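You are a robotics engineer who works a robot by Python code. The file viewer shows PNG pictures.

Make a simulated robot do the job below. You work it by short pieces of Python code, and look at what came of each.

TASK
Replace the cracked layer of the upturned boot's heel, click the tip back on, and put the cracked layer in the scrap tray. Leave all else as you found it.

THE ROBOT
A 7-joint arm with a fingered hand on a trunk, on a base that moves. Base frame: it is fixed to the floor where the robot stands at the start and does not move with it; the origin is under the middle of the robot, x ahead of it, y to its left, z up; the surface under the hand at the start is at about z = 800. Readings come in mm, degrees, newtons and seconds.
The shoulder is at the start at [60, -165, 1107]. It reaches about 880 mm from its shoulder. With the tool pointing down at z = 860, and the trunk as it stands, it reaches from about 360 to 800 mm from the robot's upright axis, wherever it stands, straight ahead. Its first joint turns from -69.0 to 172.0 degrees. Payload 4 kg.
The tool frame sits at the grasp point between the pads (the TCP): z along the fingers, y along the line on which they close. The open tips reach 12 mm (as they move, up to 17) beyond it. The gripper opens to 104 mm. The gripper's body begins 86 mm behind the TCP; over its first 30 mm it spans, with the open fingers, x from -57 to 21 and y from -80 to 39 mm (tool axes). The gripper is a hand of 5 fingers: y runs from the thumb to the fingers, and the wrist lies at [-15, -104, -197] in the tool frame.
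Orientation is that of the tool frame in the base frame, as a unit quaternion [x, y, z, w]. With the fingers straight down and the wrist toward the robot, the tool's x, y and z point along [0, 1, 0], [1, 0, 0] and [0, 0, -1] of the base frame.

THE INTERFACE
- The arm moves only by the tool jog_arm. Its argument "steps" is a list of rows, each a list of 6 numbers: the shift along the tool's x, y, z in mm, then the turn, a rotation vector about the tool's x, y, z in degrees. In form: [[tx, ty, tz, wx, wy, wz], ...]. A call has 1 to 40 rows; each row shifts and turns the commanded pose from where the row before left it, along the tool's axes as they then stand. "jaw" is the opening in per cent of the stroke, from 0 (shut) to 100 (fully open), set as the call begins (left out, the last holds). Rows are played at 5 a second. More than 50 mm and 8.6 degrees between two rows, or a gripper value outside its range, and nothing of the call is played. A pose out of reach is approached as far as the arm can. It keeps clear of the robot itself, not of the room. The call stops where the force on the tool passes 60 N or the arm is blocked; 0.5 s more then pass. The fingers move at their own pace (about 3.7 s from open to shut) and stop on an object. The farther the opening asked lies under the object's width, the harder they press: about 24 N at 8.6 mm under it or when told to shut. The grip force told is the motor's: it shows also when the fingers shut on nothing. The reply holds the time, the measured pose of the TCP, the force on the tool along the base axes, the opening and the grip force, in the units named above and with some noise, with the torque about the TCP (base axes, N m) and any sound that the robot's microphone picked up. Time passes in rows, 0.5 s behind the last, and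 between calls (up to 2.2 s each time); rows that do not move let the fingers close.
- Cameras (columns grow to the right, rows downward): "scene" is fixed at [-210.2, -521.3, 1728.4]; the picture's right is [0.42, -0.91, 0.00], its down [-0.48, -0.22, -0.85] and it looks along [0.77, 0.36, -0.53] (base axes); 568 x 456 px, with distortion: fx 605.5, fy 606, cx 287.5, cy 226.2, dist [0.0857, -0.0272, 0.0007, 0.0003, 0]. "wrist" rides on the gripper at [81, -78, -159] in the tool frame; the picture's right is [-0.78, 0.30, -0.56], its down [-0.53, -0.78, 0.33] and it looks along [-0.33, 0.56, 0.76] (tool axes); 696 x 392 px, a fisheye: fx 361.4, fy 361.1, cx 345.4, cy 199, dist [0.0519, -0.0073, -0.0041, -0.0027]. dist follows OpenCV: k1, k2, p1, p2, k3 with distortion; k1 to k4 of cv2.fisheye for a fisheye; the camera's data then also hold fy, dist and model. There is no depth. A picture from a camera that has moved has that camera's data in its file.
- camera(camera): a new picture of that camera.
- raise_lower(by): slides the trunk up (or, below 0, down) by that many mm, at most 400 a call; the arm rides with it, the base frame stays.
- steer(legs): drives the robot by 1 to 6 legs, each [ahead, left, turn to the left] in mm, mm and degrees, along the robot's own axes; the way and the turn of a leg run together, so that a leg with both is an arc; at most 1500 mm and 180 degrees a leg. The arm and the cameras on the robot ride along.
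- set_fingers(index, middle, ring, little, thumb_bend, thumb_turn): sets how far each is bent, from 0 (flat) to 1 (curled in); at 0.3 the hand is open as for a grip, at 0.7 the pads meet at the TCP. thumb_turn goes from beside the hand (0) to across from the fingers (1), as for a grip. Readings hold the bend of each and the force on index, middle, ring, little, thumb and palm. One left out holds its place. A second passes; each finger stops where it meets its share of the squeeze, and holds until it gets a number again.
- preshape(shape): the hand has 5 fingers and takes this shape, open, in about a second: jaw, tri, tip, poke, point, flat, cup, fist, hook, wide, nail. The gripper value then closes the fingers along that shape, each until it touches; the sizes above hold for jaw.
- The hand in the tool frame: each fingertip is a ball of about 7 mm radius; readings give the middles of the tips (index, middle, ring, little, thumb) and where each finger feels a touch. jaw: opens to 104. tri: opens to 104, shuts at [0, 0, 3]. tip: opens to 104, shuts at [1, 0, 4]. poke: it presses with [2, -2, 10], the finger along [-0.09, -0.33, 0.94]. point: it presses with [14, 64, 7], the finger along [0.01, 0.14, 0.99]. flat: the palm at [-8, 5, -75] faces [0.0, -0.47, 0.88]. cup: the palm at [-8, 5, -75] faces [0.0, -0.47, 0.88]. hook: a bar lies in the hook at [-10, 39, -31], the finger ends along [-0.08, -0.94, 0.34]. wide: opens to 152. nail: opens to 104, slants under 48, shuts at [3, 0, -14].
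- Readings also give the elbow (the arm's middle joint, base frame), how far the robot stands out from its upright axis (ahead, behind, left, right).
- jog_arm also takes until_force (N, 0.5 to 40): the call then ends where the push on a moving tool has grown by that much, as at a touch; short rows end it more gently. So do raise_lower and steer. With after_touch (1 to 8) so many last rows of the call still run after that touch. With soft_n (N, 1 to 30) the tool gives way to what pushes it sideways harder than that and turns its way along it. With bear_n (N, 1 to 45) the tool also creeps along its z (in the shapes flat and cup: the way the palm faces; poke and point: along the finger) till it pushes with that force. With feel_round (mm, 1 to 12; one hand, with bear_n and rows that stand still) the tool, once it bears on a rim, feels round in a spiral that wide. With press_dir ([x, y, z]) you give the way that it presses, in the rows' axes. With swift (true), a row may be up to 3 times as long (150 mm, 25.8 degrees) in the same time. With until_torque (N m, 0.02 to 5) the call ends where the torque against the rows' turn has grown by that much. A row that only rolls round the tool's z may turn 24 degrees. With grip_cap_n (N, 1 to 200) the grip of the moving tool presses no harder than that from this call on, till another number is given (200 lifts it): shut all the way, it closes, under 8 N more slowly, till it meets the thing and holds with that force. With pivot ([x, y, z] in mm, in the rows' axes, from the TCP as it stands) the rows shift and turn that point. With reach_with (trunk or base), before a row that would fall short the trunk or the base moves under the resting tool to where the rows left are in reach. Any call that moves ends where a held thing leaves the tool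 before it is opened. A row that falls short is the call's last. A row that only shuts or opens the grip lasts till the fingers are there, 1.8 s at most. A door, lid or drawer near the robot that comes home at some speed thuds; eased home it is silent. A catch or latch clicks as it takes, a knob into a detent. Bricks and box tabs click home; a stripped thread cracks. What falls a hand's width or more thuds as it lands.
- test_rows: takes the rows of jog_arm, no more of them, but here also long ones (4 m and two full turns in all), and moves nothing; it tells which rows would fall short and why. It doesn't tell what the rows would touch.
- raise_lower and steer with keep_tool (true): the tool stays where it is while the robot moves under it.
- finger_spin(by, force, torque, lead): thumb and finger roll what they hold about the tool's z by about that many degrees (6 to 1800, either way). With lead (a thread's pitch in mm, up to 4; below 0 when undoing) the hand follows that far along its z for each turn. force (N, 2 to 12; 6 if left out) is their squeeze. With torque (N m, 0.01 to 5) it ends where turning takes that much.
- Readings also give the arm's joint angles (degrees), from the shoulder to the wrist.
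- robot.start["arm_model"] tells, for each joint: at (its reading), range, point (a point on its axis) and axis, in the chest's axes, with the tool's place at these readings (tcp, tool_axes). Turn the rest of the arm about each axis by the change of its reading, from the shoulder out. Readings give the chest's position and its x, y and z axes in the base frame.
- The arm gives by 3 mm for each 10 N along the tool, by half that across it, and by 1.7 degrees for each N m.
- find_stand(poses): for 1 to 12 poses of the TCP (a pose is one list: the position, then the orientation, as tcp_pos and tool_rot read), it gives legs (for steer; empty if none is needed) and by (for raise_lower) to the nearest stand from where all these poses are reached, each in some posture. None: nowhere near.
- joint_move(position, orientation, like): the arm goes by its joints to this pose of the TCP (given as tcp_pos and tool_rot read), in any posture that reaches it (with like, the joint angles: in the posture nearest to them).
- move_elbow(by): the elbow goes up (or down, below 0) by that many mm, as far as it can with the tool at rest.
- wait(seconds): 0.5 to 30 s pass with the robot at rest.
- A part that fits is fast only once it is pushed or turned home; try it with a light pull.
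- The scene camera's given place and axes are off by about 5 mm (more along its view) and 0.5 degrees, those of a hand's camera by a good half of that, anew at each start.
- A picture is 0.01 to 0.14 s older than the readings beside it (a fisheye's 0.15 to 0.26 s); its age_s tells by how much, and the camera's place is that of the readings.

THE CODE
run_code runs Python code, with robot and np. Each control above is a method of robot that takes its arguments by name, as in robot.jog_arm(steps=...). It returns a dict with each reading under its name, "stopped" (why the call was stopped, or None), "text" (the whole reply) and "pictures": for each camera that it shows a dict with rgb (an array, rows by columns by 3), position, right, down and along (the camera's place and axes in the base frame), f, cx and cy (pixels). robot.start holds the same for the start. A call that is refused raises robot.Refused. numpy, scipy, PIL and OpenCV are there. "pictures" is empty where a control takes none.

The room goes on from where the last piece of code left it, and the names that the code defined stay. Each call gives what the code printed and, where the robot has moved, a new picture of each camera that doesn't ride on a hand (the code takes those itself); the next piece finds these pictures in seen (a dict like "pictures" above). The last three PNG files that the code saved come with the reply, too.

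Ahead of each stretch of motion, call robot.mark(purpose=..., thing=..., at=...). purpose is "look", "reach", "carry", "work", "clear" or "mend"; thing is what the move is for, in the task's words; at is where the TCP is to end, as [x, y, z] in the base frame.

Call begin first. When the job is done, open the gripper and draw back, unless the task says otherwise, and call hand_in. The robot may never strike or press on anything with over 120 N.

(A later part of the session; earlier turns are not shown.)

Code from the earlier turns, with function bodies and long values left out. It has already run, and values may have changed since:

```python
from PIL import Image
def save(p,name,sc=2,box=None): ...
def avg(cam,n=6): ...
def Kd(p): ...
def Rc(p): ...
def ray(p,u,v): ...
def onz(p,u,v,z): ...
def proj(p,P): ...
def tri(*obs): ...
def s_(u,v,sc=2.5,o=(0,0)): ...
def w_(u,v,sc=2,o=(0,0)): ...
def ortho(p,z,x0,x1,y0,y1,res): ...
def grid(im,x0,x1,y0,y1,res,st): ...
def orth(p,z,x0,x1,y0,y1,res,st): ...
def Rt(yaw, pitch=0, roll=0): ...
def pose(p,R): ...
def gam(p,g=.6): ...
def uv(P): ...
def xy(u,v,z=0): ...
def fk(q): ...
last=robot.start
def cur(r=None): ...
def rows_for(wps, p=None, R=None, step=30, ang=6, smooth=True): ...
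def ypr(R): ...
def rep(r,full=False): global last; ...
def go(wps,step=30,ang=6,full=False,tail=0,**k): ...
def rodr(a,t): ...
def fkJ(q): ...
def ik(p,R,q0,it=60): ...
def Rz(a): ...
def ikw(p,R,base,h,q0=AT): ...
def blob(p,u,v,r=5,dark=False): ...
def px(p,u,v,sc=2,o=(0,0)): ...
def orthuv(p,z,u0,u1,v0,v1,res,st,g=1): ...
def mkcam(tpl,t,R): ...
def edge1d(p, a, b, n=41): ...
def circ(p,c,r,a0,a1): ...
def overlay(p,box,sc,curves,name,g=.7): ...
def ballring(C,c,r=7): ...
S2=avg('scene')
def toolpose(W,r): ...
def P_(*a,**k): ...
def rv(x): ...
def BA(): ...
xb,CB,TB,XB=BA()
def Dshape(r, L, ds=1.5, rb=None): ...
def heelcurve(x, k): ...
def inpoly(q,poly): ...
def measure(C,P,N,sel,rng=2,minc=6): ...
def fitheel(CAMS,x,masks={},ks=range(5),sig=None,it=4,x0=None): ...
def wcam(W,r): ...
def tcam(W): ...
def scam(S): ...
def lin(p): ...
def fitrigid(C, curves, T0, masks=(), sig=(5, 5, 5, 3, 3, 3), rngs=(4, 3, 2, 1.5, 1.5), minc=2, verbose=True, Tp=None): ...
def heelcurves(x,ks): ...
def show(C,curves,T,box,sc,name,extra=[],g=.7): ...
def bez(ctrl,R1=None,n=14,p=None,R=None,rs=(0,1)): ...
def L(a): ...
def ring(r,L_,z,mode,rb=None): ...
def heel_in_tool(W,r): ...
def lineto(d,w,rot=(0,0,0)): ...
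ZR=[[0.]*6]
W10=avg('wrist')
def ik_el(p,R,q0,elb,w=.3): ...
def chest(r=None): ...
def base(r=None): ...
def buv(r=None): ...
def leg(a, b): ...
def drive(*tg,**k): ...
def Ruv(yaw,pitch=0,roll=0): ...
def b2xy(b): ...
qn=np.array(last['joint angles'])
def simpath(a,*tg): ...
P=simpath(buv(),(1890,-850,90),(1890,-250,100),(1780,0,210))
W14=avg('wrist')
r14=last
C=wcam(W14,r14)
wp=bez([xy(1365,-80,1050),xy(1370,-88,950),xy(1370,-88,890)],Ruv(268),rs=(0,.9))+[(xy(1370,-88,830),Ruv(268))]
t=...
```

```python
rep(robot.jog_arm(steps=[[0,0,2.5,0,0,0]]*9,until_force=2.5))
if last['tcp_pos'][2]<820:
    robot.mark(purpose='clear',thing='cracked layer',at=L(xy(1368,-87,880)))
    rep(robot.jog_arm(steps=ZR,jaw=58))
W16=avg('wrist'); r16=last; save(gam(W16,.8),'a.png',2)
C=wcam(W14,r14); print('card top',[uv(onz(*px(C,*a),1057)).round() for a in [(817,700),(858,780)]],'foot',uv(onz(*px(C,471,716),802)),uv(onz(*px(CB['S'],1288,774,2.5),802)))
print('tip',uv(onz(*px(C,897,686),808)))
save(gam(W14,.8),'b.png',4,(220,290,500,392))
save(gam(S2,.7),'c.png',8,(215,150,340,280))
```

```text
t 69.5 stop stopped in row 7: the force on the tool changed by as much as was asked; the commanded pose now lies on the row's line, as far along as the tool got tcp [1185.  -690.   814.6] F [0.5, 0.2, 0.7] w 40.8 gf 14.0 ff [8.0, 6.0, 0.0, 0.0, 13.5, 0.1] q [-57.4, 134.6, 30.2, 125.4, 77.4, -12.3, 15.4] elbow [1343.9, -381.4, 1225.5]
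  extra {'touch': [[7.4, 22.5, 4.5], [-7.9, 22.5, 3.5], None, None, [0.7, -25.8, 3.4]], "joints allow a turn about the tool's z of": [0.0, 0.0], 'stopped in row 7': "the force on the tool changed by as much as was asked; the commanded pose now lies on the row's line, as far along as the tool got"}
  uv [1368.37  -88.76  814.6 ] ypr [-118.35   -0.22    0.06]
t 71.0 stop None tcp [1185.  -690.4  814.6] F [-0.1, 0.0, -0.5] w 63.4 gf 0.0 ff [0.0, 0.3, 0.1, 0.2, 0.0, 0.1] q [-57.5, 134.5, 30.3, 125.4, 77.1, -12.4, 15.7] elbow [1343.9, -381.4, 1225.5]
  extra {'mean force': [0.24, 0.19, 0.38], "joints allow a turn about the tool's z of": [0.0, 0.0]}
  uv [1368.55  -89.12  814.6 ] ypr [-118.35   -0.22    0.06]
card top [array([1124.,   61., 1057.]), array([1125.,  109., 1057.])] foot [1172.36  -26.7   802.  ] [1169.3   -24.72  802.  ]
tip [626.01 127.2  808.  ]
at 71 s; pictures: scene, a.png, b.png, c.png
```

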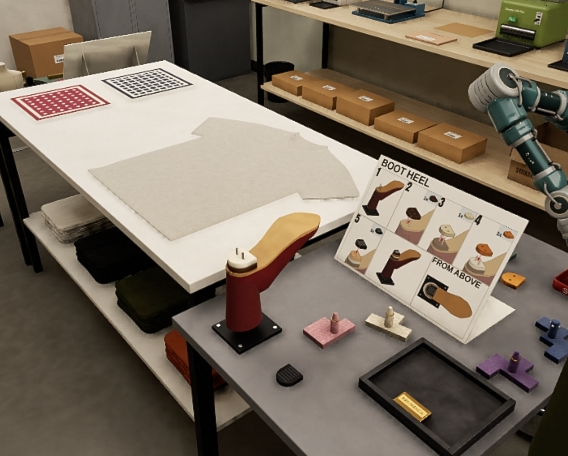

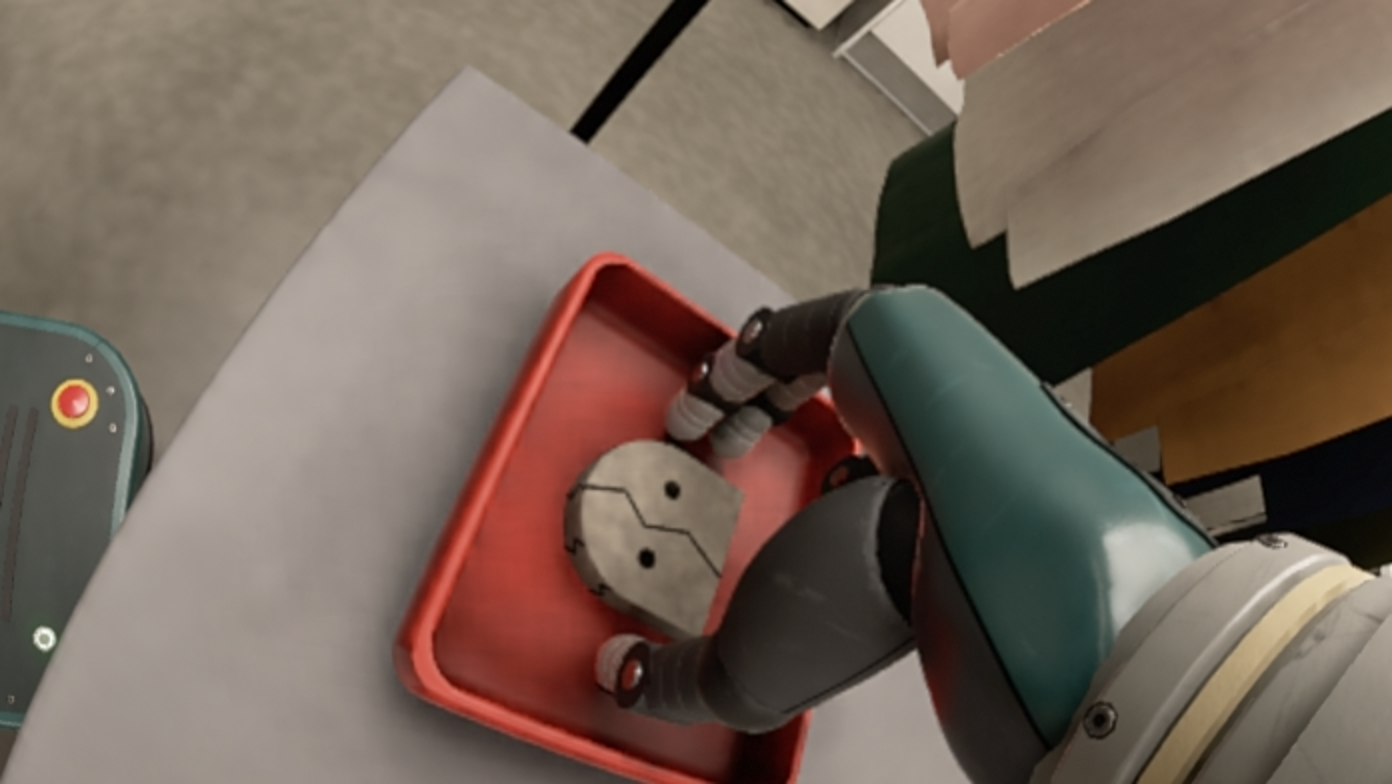

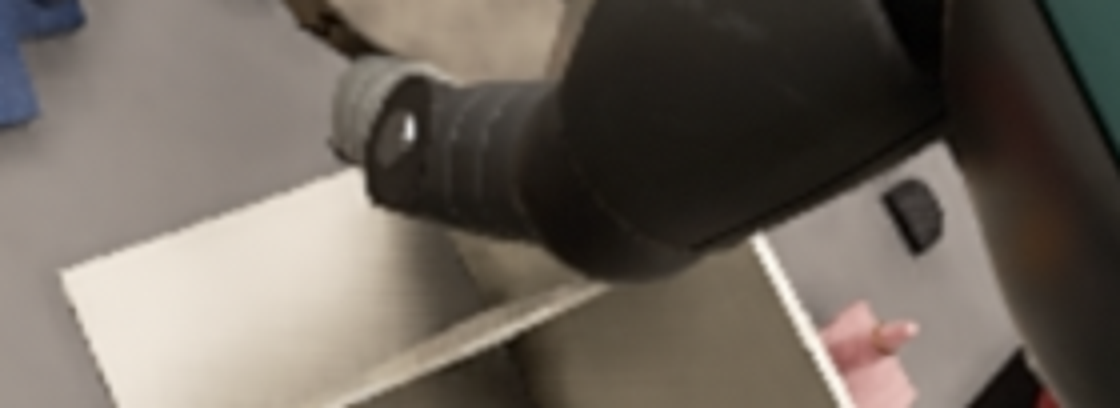

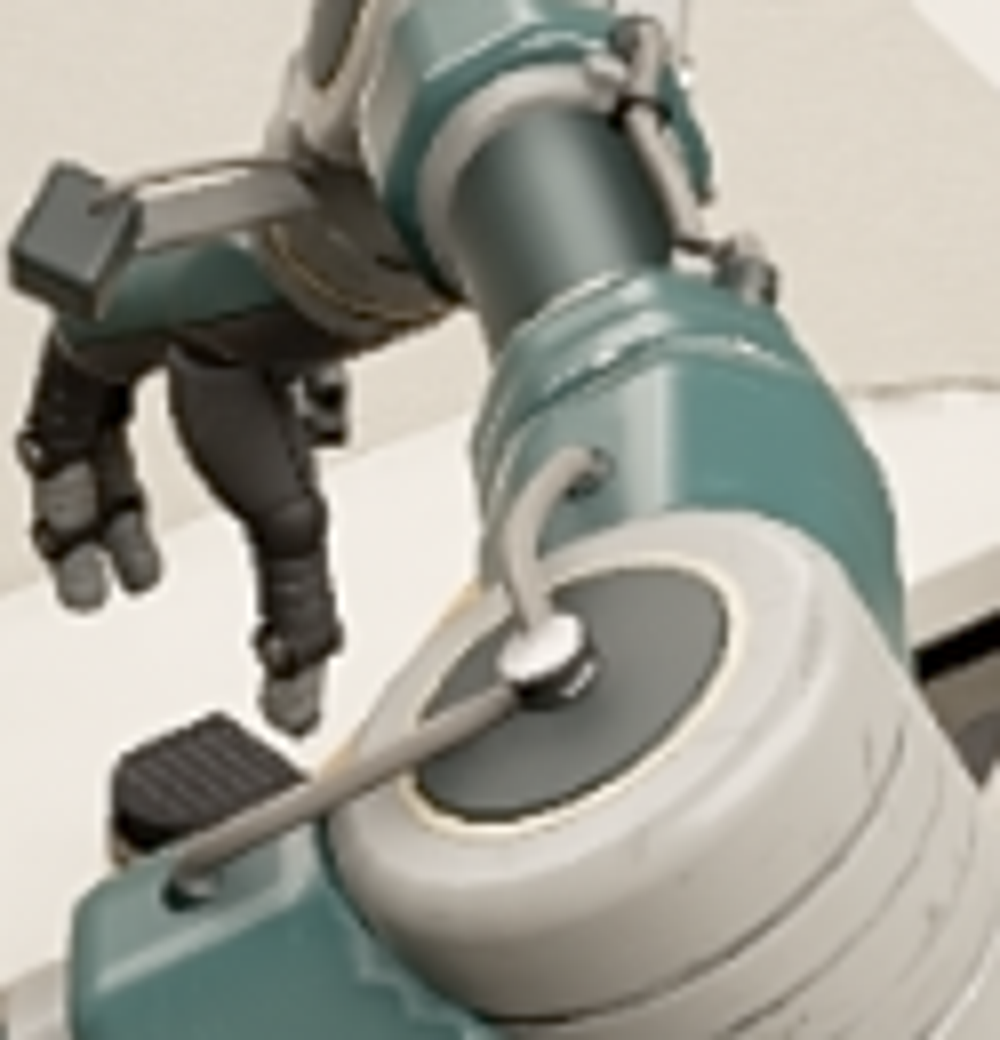

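```python
wp=bez([xy(1368,-89,900),xy(1340,-50,915),xy(1270,42,895)],Ruv(276.5),rs=(.2,1))
t=robot.test_rows(steps=rows_for(wp+[(xy(1262,44,810),Ruv(276.5))])); print(t['text'])
if t['text'].startswith('every'):
    robot.mark(purpose='reach',thing='new heel layer',at=L(xy(1262,44,812)))
    go(wp,step=28,jaw=62,tail=2)
    W17=avg('wrist'); r17=last; S17=avg('scene'); save(gam(W17,.8),'a.png',2)
    save(orthuv(wcam(W17,r17),812,1100,1520,-200,250,.5,20,.8),'b.png',1)
```

```text
every row is in reach
fingertips at the last pose, as now bent (base frame): [[1146.0, -561.0, 809.0], [1128.0, -557.0, 809.0], [1129.0, -507.0, 870.0], [1118.0, -503.0, 875.0], [1163.0, -486.0, 810.0]]
t 73.6 stop None tcp [1159.5 -530.3  895.9] F [-0.2, 0.1, 0.3] w 65.4 gf 0.0 ff [0.0, 0.0, 0.0, 0.0, 0.1, 0.0] q [-50.5, 107.0, 41.4, 109.2, 127.3, -51.7, -55.4] elbow [1468.2, -298.2, 1164.2]
  extra {'mean force': [-0.04, 0.09, 0.23], "joints allow a turn about the tool's z of": [190.0, -150.0]}
  uv [1274.3    42.78  895.9 ] ypr [-109.92    0.11   -0.02]
at 74 s; pictures: scene, a.png, b.png
```

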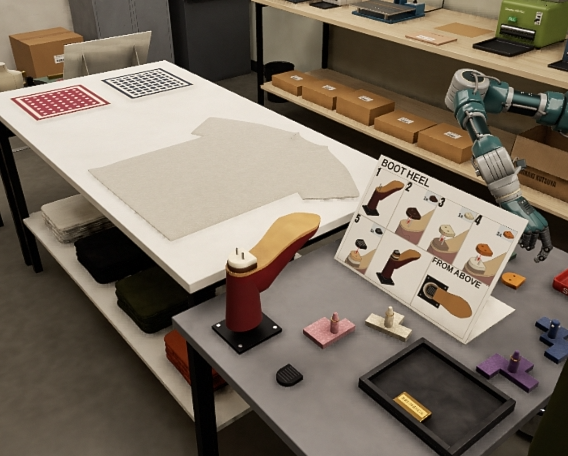

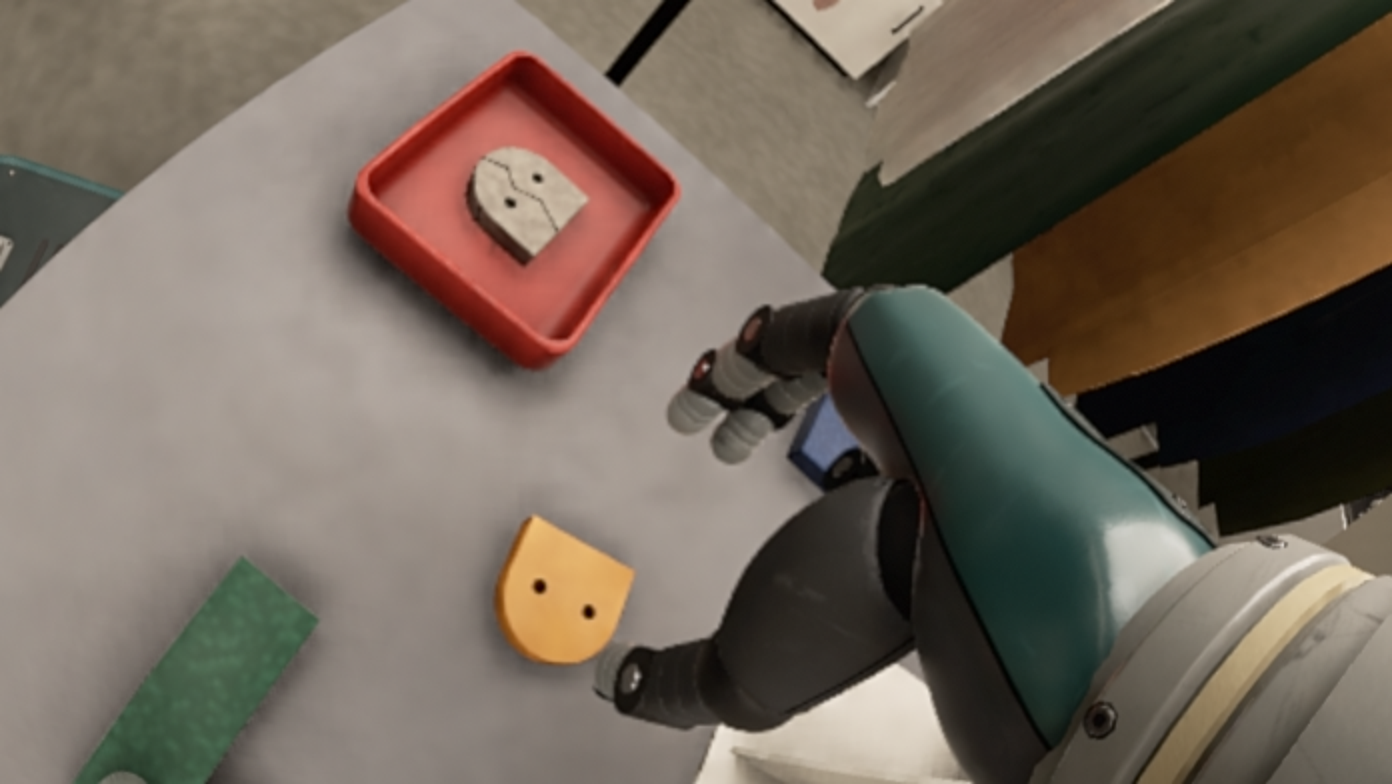

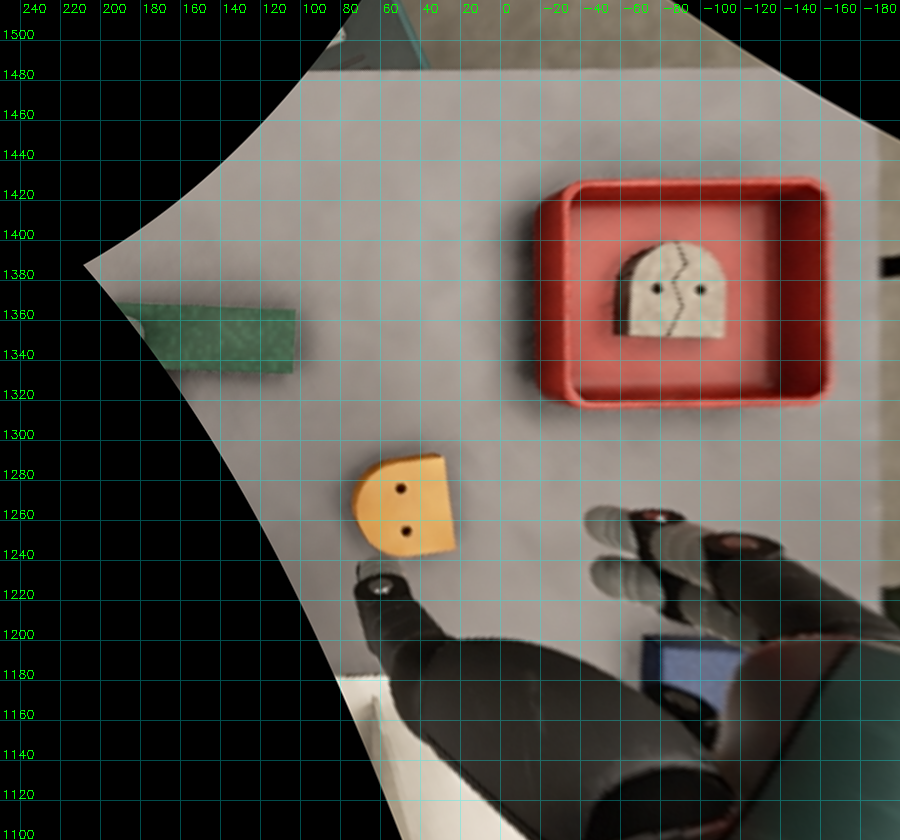

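```python
C=wcam(W17,r17)
h=[onz(*blob(*px(C,*a),6,True),812) for a in [(539,586),(588,611)]]; hc=[onz(*blob(*px(C,*a),5,True),814.5) for a in [(537,178),(510,202)]]
print(uv(h[0]),uv(h[1]),np.linalg.norm(h[0]-h[1]),np.linalg.norm(hc[0]-hc[1]))
d=uv(h[0]-h[1]); yaw=np.degrees(np.arctan2(d[1],d[0]))-90; print(yaw)
cvS=[ring(23.8,23.5,0,'all')]
Ts=fitrigid(C,cvS,((h[0]+h[1])/2,Rz(yaw-26.5)),[[(292,325),(305,316),(350,313),(400,392),(292,392)]],sig=(3,3,.01,.01,.01,3),rngs=(2,1.5,1.5)); yawS=np.degrees(np.arctan2(Ts[1][1,0],Ts[1][0,0]))+26.5; print(uv(Ts[0]),yawS)
p,R=toolpose(W17,r17); print(uv(p),ypr(R))
g=(h[0]+h[1])/2; Rg=Ruv((yaw+yawS)/2)
wp=bez([g*[1,1,0]+[0,0,870],g*[1,1,0]+[0,0,850],g*[1,1,0]+[0,0,826]],Rg,p=p,R=R,rs=(0,.6))
rep(robot.jog_arm(steps=rows_for(wp,p,R,step=18)+ZR,jaw=60))
W18=avg('wrist'); r18=last; save(gam(W18,.8),'a.png',6,(230,180,400,360))
```

```text
[1275.93   49.82  812.  ] [1254.59   47.    812.  ] 21.530290805543537 21.550094583180034
-82.47537741917282
fit d [ 0.04 -0.09 -0.    0.   -0.    0.28] medres 0.28 n 64
[1265.34   48.35  812.  ] -82.19577802704636
[1273.62   43.08  896.01] [-109.93    0.04    0.04]
t 75.6 stop None tcp [1150.5 -521.3  827.2] F [-0.1, 0.8, 0.7] w 62.7 gf 0.0 ff [0.1, 0.0, 0.0, 0.1, 0.0, 0.0] q [-56.1, 112.0, 33.6, 104.9, 134.2, -42.0, -67.9] elbow [1434.4, -307.4, 1166.7]
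  extra {"joints allow a turn about the tool's z of": [30.0, -140.0]}
  uv [1262.22   46.82  827.2 ] ypr [-108.87    0.34   -0.06]
at 76 s; pictures: scene, a.png
```

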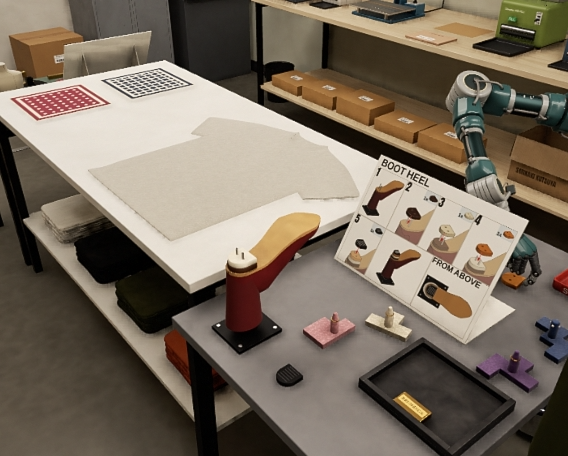

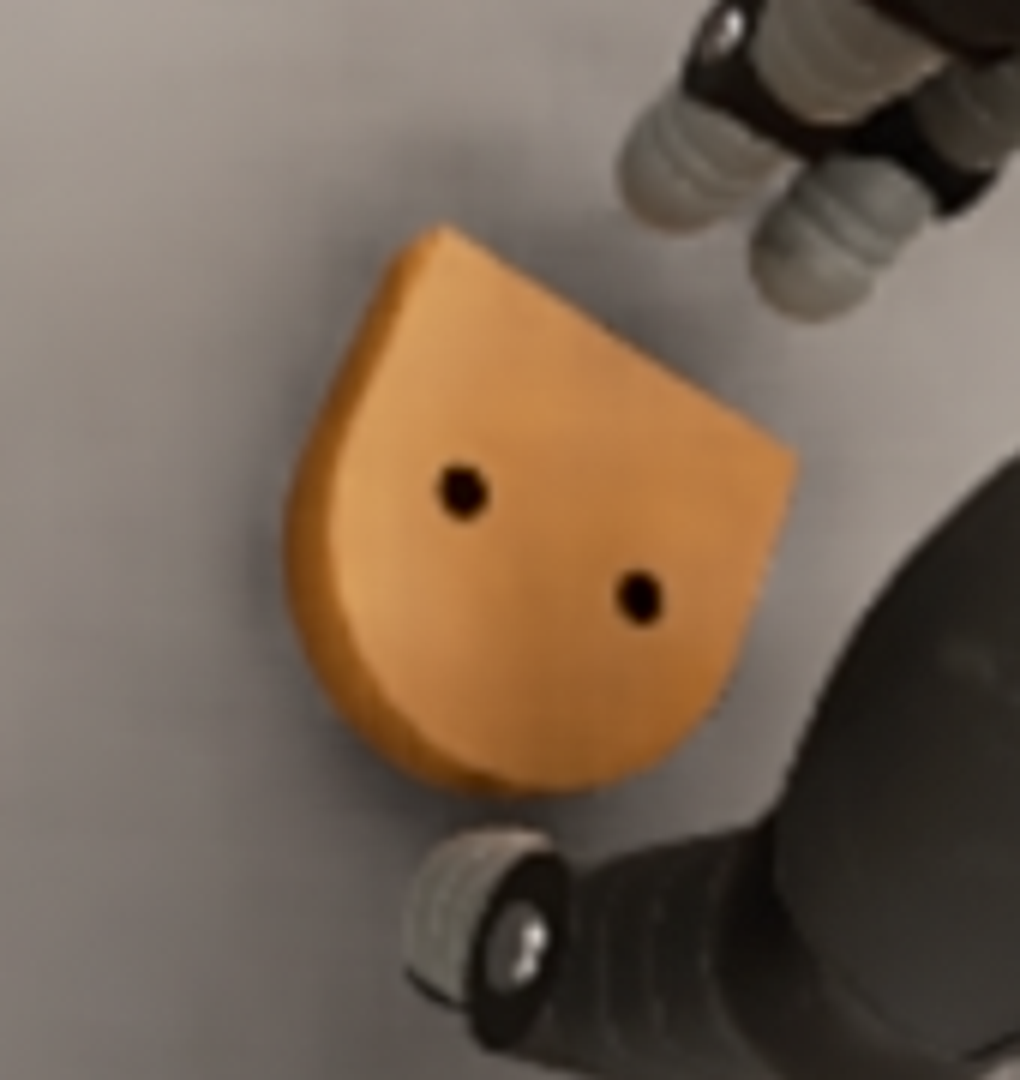

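```python
def holes_tool(W,a,z,r=7):
    C=tcam(W); h=[onz(*blob(C,*q,r,True),z) for q in a]; d=h[0]-h[1]
    print('mid',(h[0]+h[1])/2,'sp',np.linalg.norm(d).round(2),'ang',np.degrees(np.arctan2(d[1],d[0])).round(2)); return h
a18=[P_(463,491,6,(230,180)),P_(638,597,6,(230,180))]
print(uv(toolpose(W18,r18)[0]))
for z in (13,15,17): holes_tool(W18,a18,z)
print('cracked in hand');
for z in (-2,0,2): holes_tool(W10,[P_(768,392,6,(210,180)),P_(692,602,6,(210,180))],z)
print('cracked in tray'); 
for z in (-2,0,2): holes_tool(W16,[P_(672,490),P_(647,558)],z)
```

```text
[1262.64   47.58  827.33]
mid [ 2.8 -1.2 13. ] sp 20.94 ang 0.5
mid [ 1.89 -0.31 15.  ] sp 21.18 ang 0.5
mid [ 0.98  0.57 17.  ] sp 21.42 ang 0.5
cracked in hand
mid [ 6.02 -0.65 -2.  ] sp 21.74 ang 89.56
mid [5.07 0.33 0.  ] sp 22.01 ang 89.56
mid [4.11 1.31 2.  ] sp 22.28 ang 89.56
cracked in tray
mid [ 7.24 -0.92 -2.  ] sp 21.12 ang 89.84
mid [6.3  0.05 0.  ] sp 21.38 ang 89.84
mid [5.36 1.02 2.  ] sp 21.65 ang 89.84
at 76 s; pictures: none, as the robot has not moved
```

```python
rep(robot.jog_arm(steps=[[.7,-.2,4,0,0,0],[.6,-.1,4,0,0,0]]+[[0,0,1.6,0,0,0]]*8,until_force=2))
if last['tcp_pos'][2]<815:
    rep(robot.jog_arm(steps=ZR*2,jaw=0,grip_cap_n=20)); print(last['fingertips'])
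W19=avg('wrist'); r19=last; save(gam(W19,.8),'a.png',6,(230,180,400,360))
```

```text
t 78.0 stop stopped in row 9: the force on the tool changed by as much as was asked; the commanded pose now lies on the row's line, as far along as the tool got tcp [1152.2 -519.6  811.8] F [0.6, 0.5, 0.8] w 63.3 gf 0.1 ff [0.0, 0.2, 0.0, 0.1, 0.1, 0.1] q [-57.9, 113.1, 32.2, 104.4, 136.0, -39.3, -70.6] elbow [1431.1, -310.4, 1166.1]
  extra {"joints allow a turn about the tool's z of": [40.0, -100.0], 'stopped in row 9': "the force on the tool changed by as much as was asked; the commanded pose now lies on the row's line, as far along as the tool got"}
  uv [1262.99   49.1   811.8 ] ypr [-108.87    0.34   -0.06]
t 80.0 stop None tcp [1152.2 -519.6  811.7] F [-0.9, -0.3, 0.3] w 39.2 gf 19.8 ff [11.1, 9.5, 0.1, 0.0, 20.2, 0.1] q [-57.9, 113.1, 32.2, 104.4, 136.0, -39.3, -70.6] elbow [1431.1, -310.4, 1166.1]
  extra {'mean force': [0.04, 0.01, 0.48], 'touch': [[8.7, 23.0, 4.2], [-7.8, 22.8, 4.0], None, None, [0.0, -25.9, 3.9]], "joints allow a turn about the tool's z of": [40.0, -100.0]}
  uv [1262.99   49.1   811.7 ] ypr [-108.87    0.34   -0.06]
[[9.3, 26.5, 3.7], [-7.8, 26.7, 4.3], [-25.7, -7.2, -61.7], [-36.8, -7.3, -67.3], [0.1, -30.1, 2.7]]
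at 80 s; pictures: scene, a.png
```

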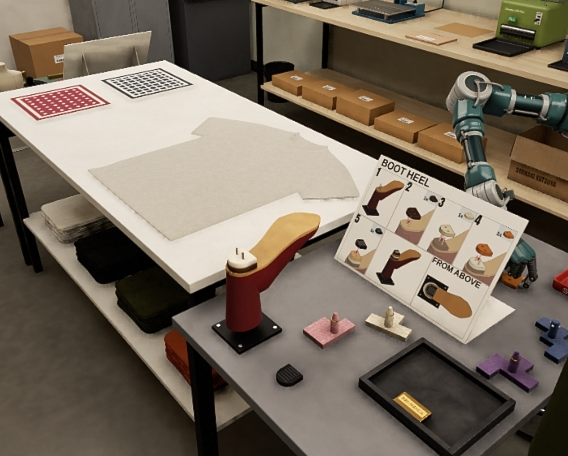

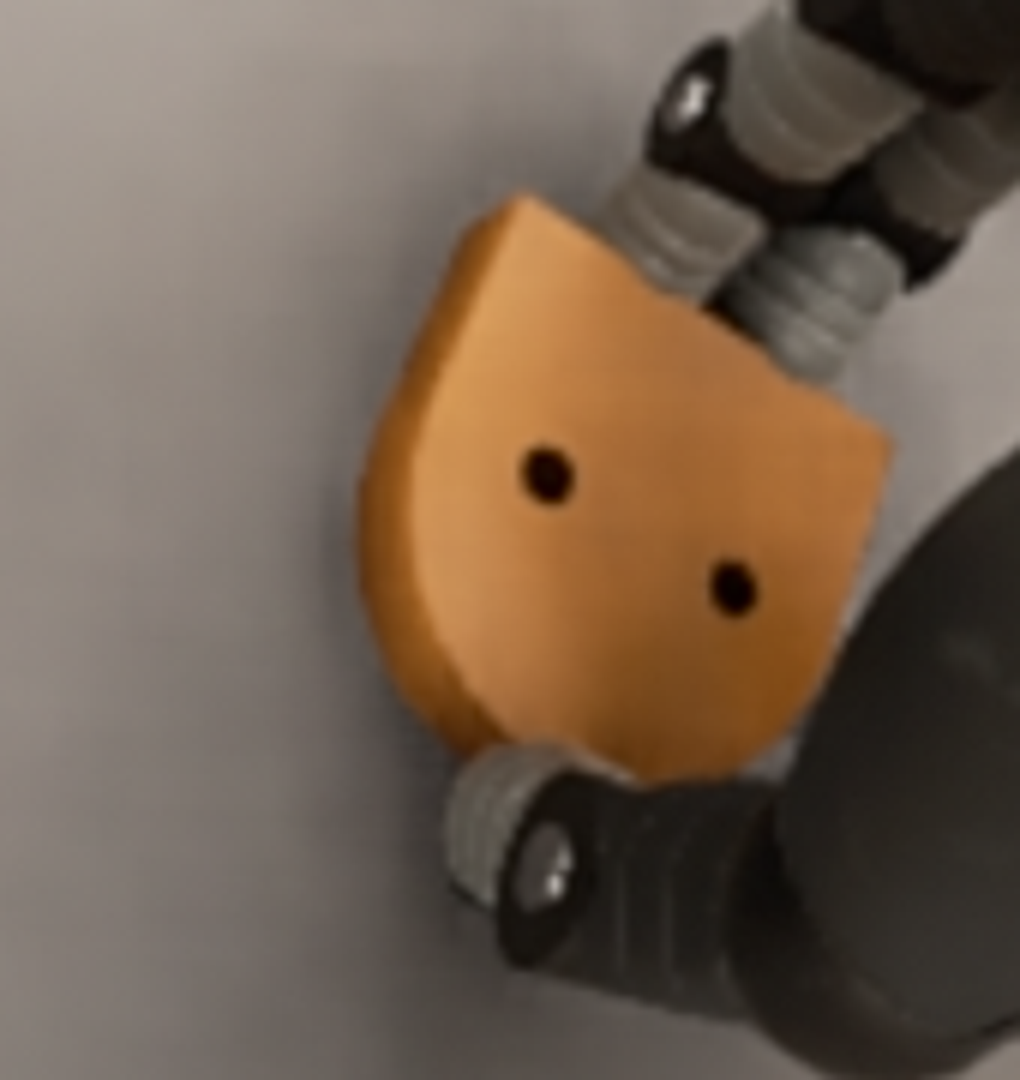

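```python
a19=[P_(548,476,6,(230,180)),P_(733,589,6,(230,180))]
for z in (-2,0,2): holes_tool(W19,a19,z)
b=base(); tg=Rz(b[2])@np.array([450,-170,1140.])+[b[0],b[1],0]; print(uv(tg))
p,R=cur()
wp=bez([p+[0,0,70],xy(1310,30,950),xy(1325,0,1060),tg],Rt(b[2]+20),rs=(.15,1))
t=robot.test_rows(steps=rows_for(wp)); print(t['text'])
if t['text'].startswith('every'):
    robot.mark(purpose='carry',thing='new heel layer',at=L(xy(626,313,1018)))
    go(wp,step=30); print(last['stands out'])
    W20=avg('wrist'); r20=last; save(gam(W20,.8),'a.png',2); holes_tool(W20,a19,0)
qn=np.array(last['joint angles'])
for b in ([150,450,0],[150,550,-15],[150,400,0],[130,500,-10],[100,350,10],[150,620,-20],[200,550,-15]):
    out=[]
    for p,R in ((xy(626,313,1070),Ruv(0)),(xy(626,313,1015),Ruv(0)),(xy(615,141,812),Ruv(0)),(xy(615,141,1040),Ruv(0))):
        q,e,m,ps=ikw(p,R,b2xy(b),1107,qn); out.append((round(e),round(m),round(q[5]),uv(ps[3]).round().tolist()))
    print(b,out)
```

```text
mid [ 1.87 -2.4  -2.  ] sp 21.04 ang 0.68
mid [ 0.87 -1.45 -0.  ] sp 21.3 ang 0.68
mid [-0.14 -0.5   2.  ] sp 21.56 ang 0.68
[1306.24  -23.   1140.  ]
every row is in reach
fingertips at the last pose, as now bent (base frame): [[1136.0, -620.0, 1137.0], [1131.0, -604.0, 1137.0], [1159.0, -577.0, 1202.0], [1155.0, -566.0, 1207.0], [1188.0, -594.0, 1137.0]]
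t 83.3 stop None tcp [1158.2 -603.1 1141.7] F [-0.2, 0.6, -0.3] w 38.3 gf 20.2 ff [10.4, 9.2, 0.0, 0.1, 19.5, 0.0] q [-3.4, 134.9, 26.4, 116.7, 125.6, -50.2, 22.2] elbow [1524.0, -388.8, 1356.2]
  extra {'touch': [[9.5, 22.9, 4.2], [-9.1, 22.4, 4.3], None, None, [1.8, -25.0, 3.2]], "joints allow a turn about the tool's z of": [100.0, -140.0]}
  uv [1305.61  -22.95 1141.7 ] ypr [-162.02    0.11    0.35]
[515.0, 240.0, 240.0, 484.0]
mid [ 1.65 -1.52  0.  ] sp 21.43 ang 2.88
[150, 450, 0] [(0, 18, -66, [339.0, 36.0, 1295.0]), (0, 17, -61, [353.0, 34.0, 1282.0]), (0, 22, -34, [298.0, -29.0, 1192.0]), (0, 24, -57, [227.0, -24.0, 1241.0])]
[150, 550, -15] [(0, 14, -57, [264.0, 108.0, 1289.0]), (0, 14, -51, [274.0, 105.0, 1277.0]), (0, 12, -15, [275.0, 77.0, 1221.0]), (0, 26, -48, [195.0, 76.0, 1260.0])]
[150, 400, 0] [(0, 12, -69, [377.0, 14.0, 1300.0]), (0, 11, -65, [392.0, 14.0, 1286.0]), (0, 18, -37, [343.0, -56.0, 1213.0]), (0, 20, -57, [252.0, -63.0, 1260.0])]
[130, 500, -10] [(0, 12, -60, [292.0, 76.0, 1291.0]), (0, 12, -55, [303.0, 73.0, 1279.0]), (0, 14, -21, [287.0, 37.0, 1221.0]), (0, 26, -50, [205.0, 32.0, 1263.0])]
[100, 350, 10] [(0, 12, -72, [392.0, 6.0, 1295.0]), (0, 12, -67, [405.0, 8.0, 1282.0]), (0, 20, -41, [359.0, -73.0, 1210.0]), (0, 22, -61, [275.0, -91.0, 1258.0])]
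[150, 620, -20] [(0, 14, -53, [229.0, 168.0, 1284.0]), (0, 14, -46, [237.0, 164.0, 1273.0]), (0, 7, -12, [262.0, 144.0, 1211.0]), (0, 22, -48, [191.0, 145.0, 1256.0])]
[200, 550, -15] [(0, 19, -58, [272.0, 98.0, 1292.0]), (0, 18, -52, [284.0, 93.0, 1279.0]), (0, 20, -19, [272.0, 61.0, 1214.0]), (0, 32, -51, [195.0, 69.0, 1248.0])]
at 83 s; pictures: scene, a.png
```

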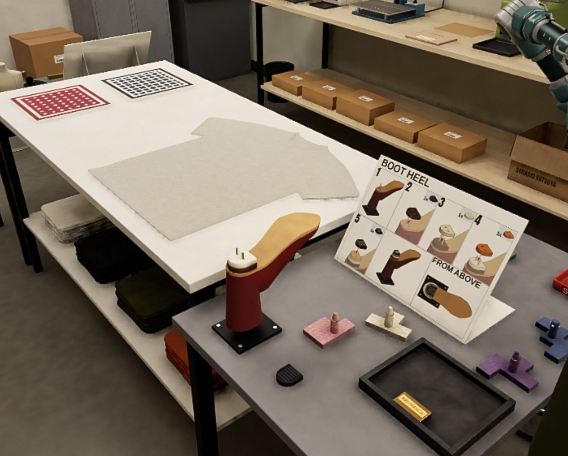

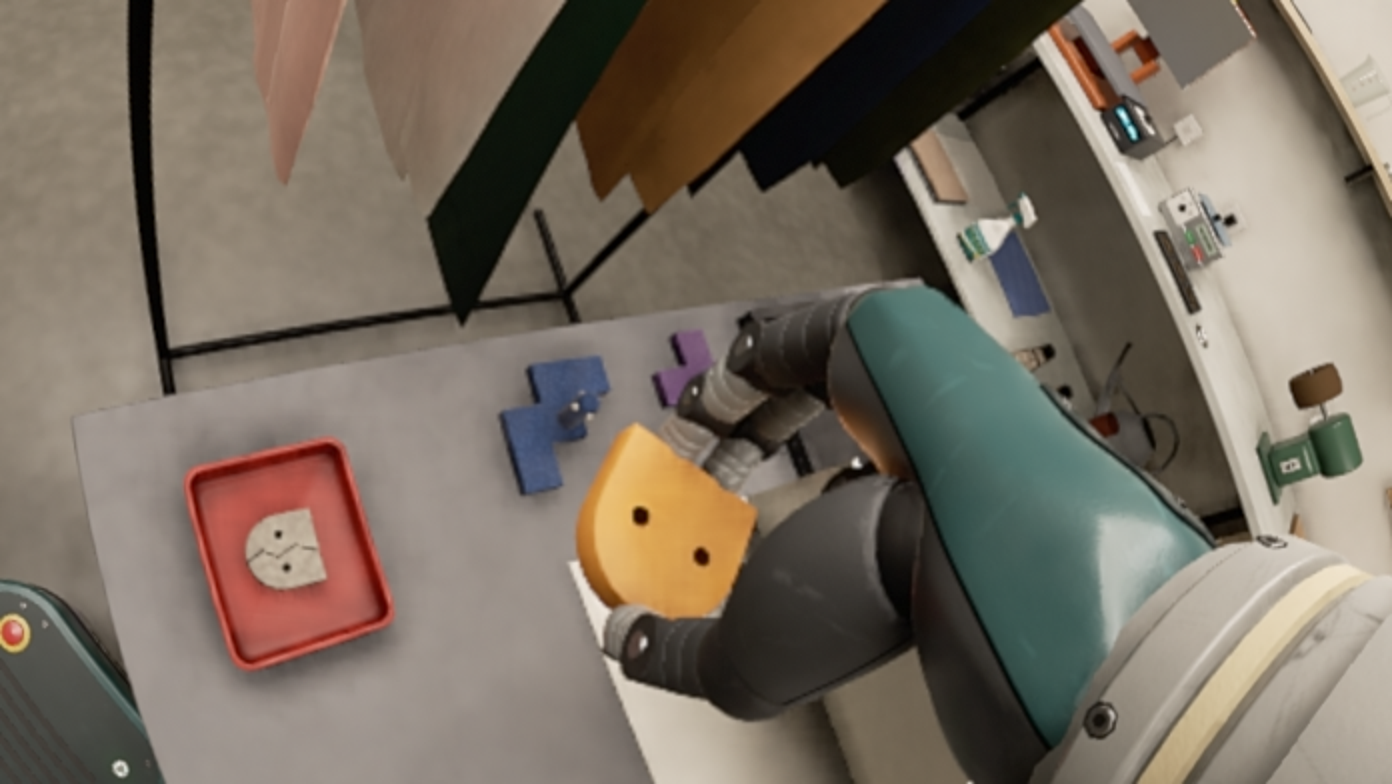

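```python
rep(robot.jog_arm(steps=ZR*2,jaw=0,grip_cap_n=14)); print(last['fingertips'])
W21=avg('wrist'); r21=last; holes_tool(W21,a19,0)
ims=[np.array(Image.fromarray(gam(W,.8).astype(np.uint8)).crop((275,195,390,350)).resize((575,775),Image.BICUBIC)) for W in (W19,W20,W21)]
Image.fromarray(np.hstack(ims)).save('a.png')
C=wcam(W20,r20)
for z in (0,200,250): print(z,[uv(onz(*px(C,*a),z)).round() for a in [(895,160),(955,300)]])
for z in (850,900): print(z,[uv(onz(*px(C,*a),z)).round() for a in [(1036,45),(1245,525)]])
```

```text
t 84.2 stop None tcp [1157.7 -602.3 1141.1] F [0.0, 0.4, -0.2] w 38.5 gf 13.8 ff [8.4, 7.4, 0.1, 0.1, 15.8, 0.1] q [-3.5, 134.9, 26.5, 116.6, 125.6, -50.3, 22.0] elbow [1524.0, -388.8, 1356.2]
  extra {'mean force': [0.3, 0.11, -0.2], 'touch': [[8.9, 23.4, 4.1], [-7.9, 22.0, 4.3], None, None, [1.2, -25.7, 3.1]], "joints allow a turn about the tool's z of": [100.0, -140.0]}
  uv [1304.81  -22.46 1141.1 ] ypr [-161.93    0.11    0.35]
[[8.7, 27.8, 3.5], [-7.8, 27.1, 3.8], [-24.4, -3.8, -64.4], [-37.1, -5.0, -70.8], [1.1, -29.2, 3.3]]
mid [ 1.32 -1.75 -0.  ] sp 21.48 ang 0.69
0 [array([-1057., -1038.,     0.]), array([-1017.,  -425.,     0.])]
200 [array([-677., -883.,  200.]), array([-643., -364.,  200.])]
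250 [array([-582., -844.,  250.]), array([-550., -349.,  250.])]
850 [array([-514., -850.,  850.]), array([-455.,  503.,  850.])]
900 [array([-301., -759.,  900.]), array([-248.,  444.,  900.])]
at 84 s; pictures: scene, a.png
```

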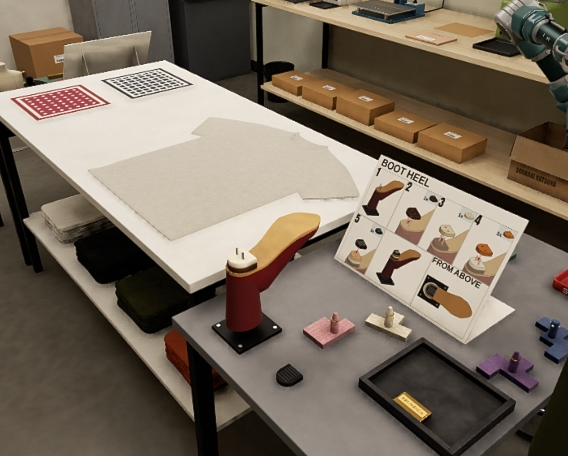

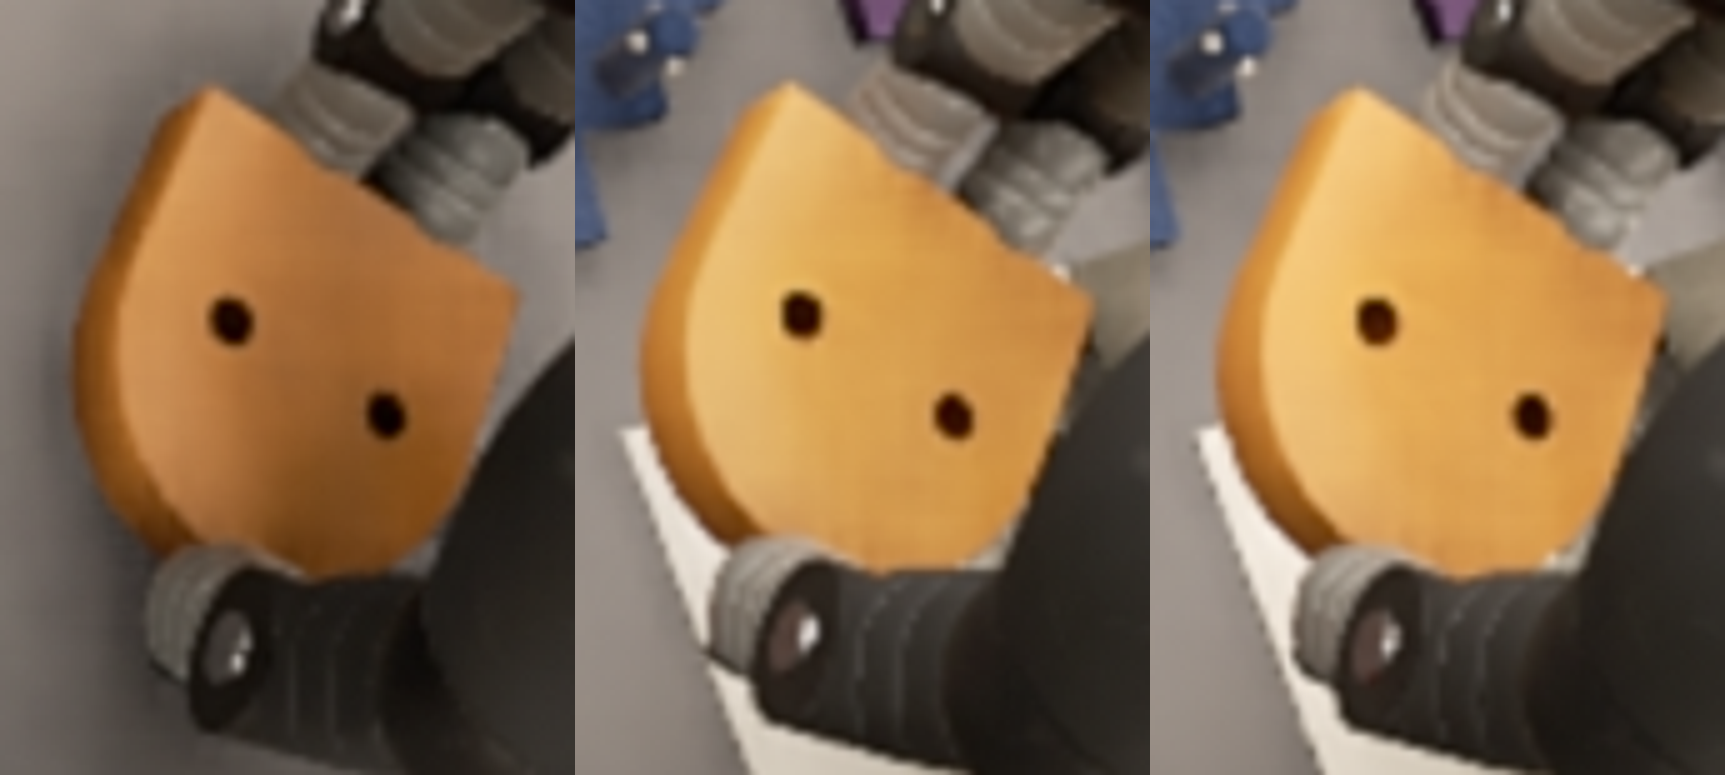

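```python
tg=[(2130,-200,270),(2130,-980,270),(1500,-1610,180),(580,-1600,175)]
P=simpath(buv(),*tg)
o,A=chest(); _,_,ps,_=fkJ(np.array(last['joint angles'])); pts=[(ps[3][:2],90),(np.array([450,-170]),80),(np.zeros(2),240)]
for n,ob in [('foot',(1430,-800)),('garment',(1400,-920)),('garment2',(750,-920)),('pole',(1440,-570)),('garm',(1380,-300)),('door',(2660,-650))]:
    print(n,[int(min(np.linalg.norm(b[:2]+Rz(b[2])[:2,:2]@q-ob) for b in P)-r) for q,r in pts])
drive(*tg); print(last['text'].split('\n')[-1])
W22=avg('wrist'); r22=last; save(gam(W22,.8),'a.png',2); holes_tool(W22,a19,0)
save(orthuv(wcam(W22,r22),0,-1500,1500,-3000,500,4,200,.6),'b.png',1)
```

```text
foot [215, 274, 460]
garment [205, 390, 452]
garment2 [200, 432, 447]
pole [205, 89, 394]
garm [185, -38, 265]
door [834, 619, 290]
legs [[-11.94 424.45  65.6 ]
 [780.     0.     0.  ]
 [989.6    0.   -90.  ]
 [919.85  30.15  -5.  ]]
t 102.9 stop None tcp [ -477.9 -1387.7  1142.4] F [0.5, 1.1, -0.3] w 40.5 gf 13.8 ff [6.9, 7.1, 0.1, 0.1, 13.8, 0.1] q [-3.1, 134.7, 26.3, 117.0, 125.3, -50.0, 22.3] elbow [-51.5, -1364.6, 1352.6]
  extra {'touch': [[7.5, 21.7, 3.6], [-9.3, 22.1, 4.0], None, None, [0.2, -26.6, 3.0]], 'cut short': 'leg 1, 3'}
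  uv [  191.5  -1455.14  1142.4 ] ypr [170.83  -0.31   0.19]
  base uv [  633.4  -1646.24   177.2 ] [515.0, 240.0, 240.0, 485.0]
cut short: leg 1, 3
mid [ 0.53 -1.85  0.  ] sp 21.24 ang 1.16
at 103 s; pictures: scene, a.png, b.png
```

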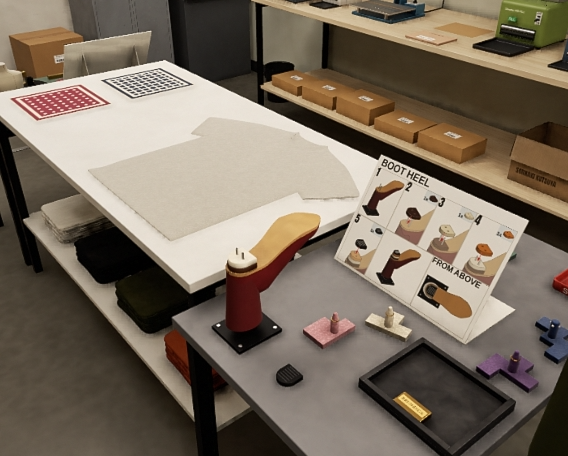

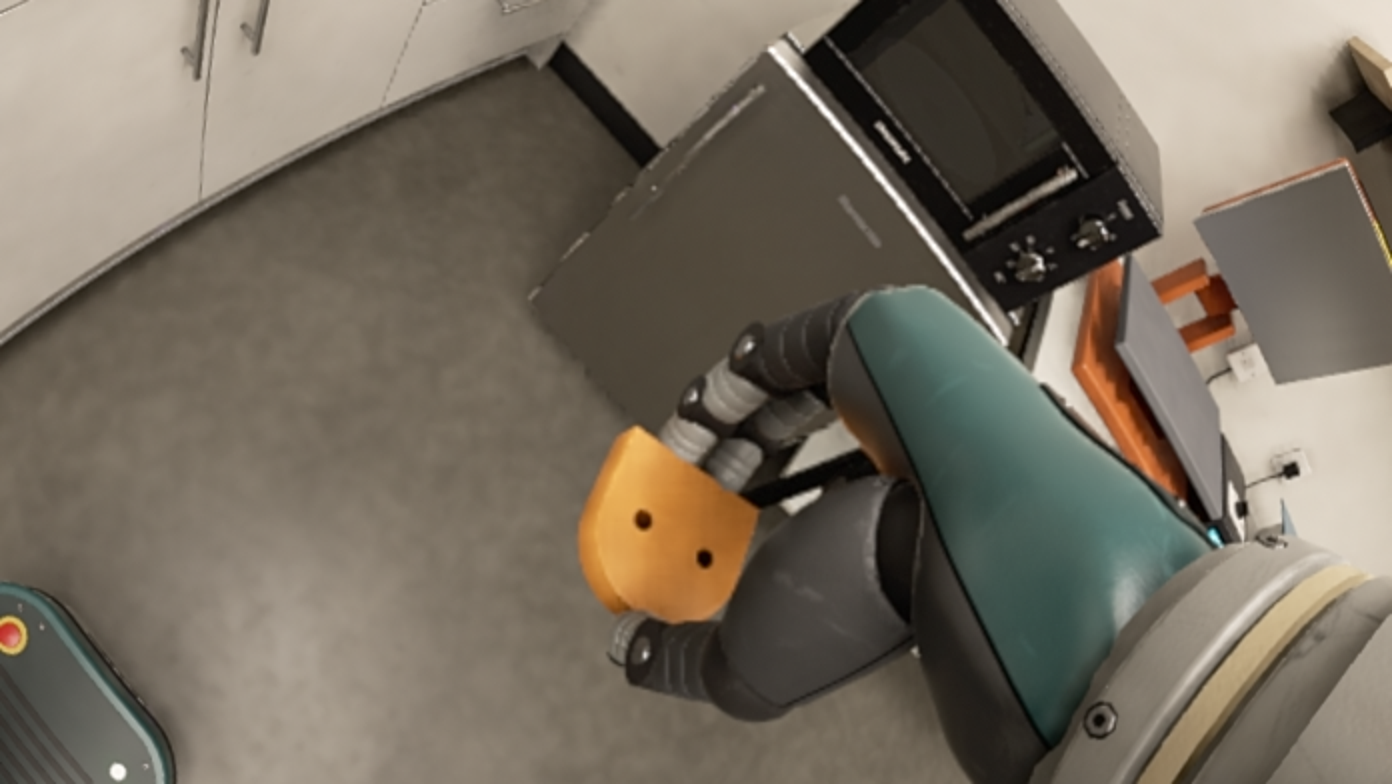

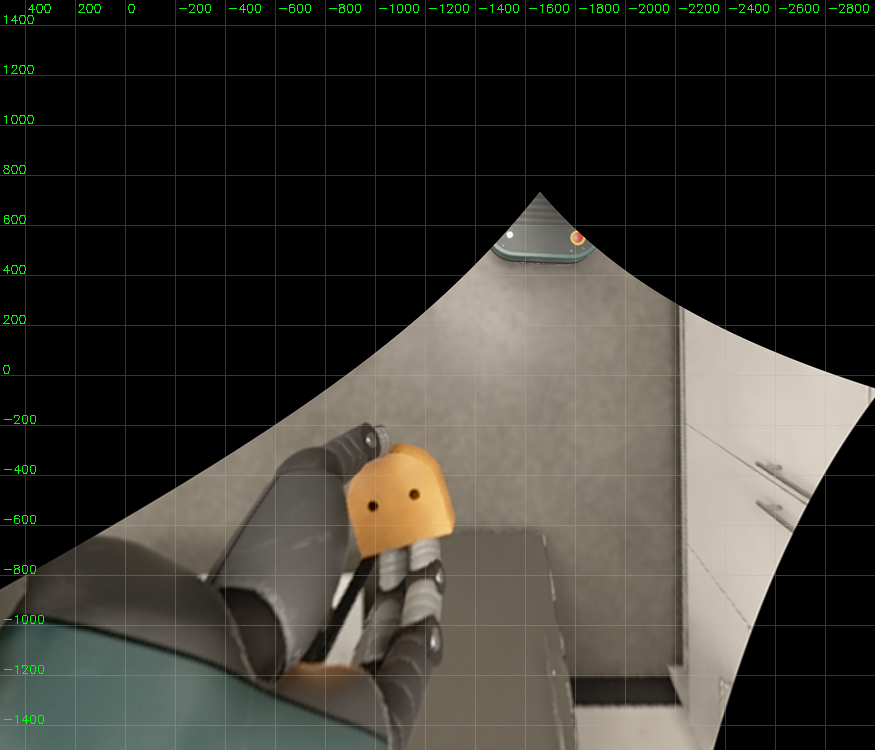

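```python
C14=wcam(W14,r14);C20=wcam(W20,r20)
gp=[]
for n,a,b in [('pink',(200,330),(287,184)),('green',(358,498),(463,323)),('white',(309,345),(403,179))]:
    X,e=tri(px(C14,*a),px(C20,*b)); ob=uv(X)[:2]; print(n,uv(X).round(),e,[int(min(np.linalg.norm(b[:2]+Rz(b[2])[:2,:2]@q-ob) for b in P)-r) for q,r in pts])
tg=[(-60,-980,90),(-60,-60,90),(190,520,-15)]
P2=simpath(buv(),*tg); mn=1e9
for n,ob in [('foot',(570,-800)),('garment2',(750,-920)),('pole',(585,-570)),('fridge',(-580,-1200)),('bench',(-500,-700)),('bench2',(-500,200))]:
    c=[int(min(np.linalg.norm(b[:2]+Rz(b[2])[:2,:2]@q-ob) for b in P2)-r) for q,r in pts]; print(n,c); mn=min(mn,*c)
if mn>80 and P2[:,0].max()<640:
    drive(*tg); print(last['text'].split('\n')[-1])
    W23=avg('wrist'); r23=last; save(gam(W23,.8),'a.png',2); holes_tool(W23,a19,0)
```

```text
pink [1333. -310.  886.] [1.4, 1.4] [230, 5, 310]
green [1153. -269.  700.] [0.4, 0.4] [370, 145, 451]
white [1234. -336.  846.] [0.2, 0.2] [329, 104, 409]
foot [145, 453, 390]
garment2 [290, 669, 499]
pole [160, 396, 405]
fridge [844, 489, 304]
bench [744, 410, 200]
bench2 [591, 530, 152]
legs [[1060.04   47.1   -87.2 ]
 [ 920.      0.      0.  ]
 [ 636.87  355.68 -105.  ]]
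t 119.0 stop None tcp [ 695.1  -99.9 1141.4] F [-0.1, 1.0, -1.0] w 40.0 gf 14.5 ff [6.7, 7.3, 0.0, 0.1, 13.8, 0.0] q [-3.1, 134.7, 26.3, 117.0, 125.2, -50.0, 22.2] elbow [277.0, -22.6, 1351.7]
  extra {'touch': [[9.2, 21.9, 3.9], [-7.9, 21.9, 4.8], None, None, [1.0, -25.8, 2.9]], 'cut short': 'leg 1, 3'}
  uv [ 666.64  220.75 1141.4 ] ypr [-23.1   -0.25   0.38]
  base uv [287.43 512.94 -16.8 ] [515.0, 240.0, 240.0, 485.0]
cut short: leg 1, 3
mid [ 1.11 -1.89  0.  ] sp 21.28 ang 1.07
at 119 s; pictures: scene, a.png
```

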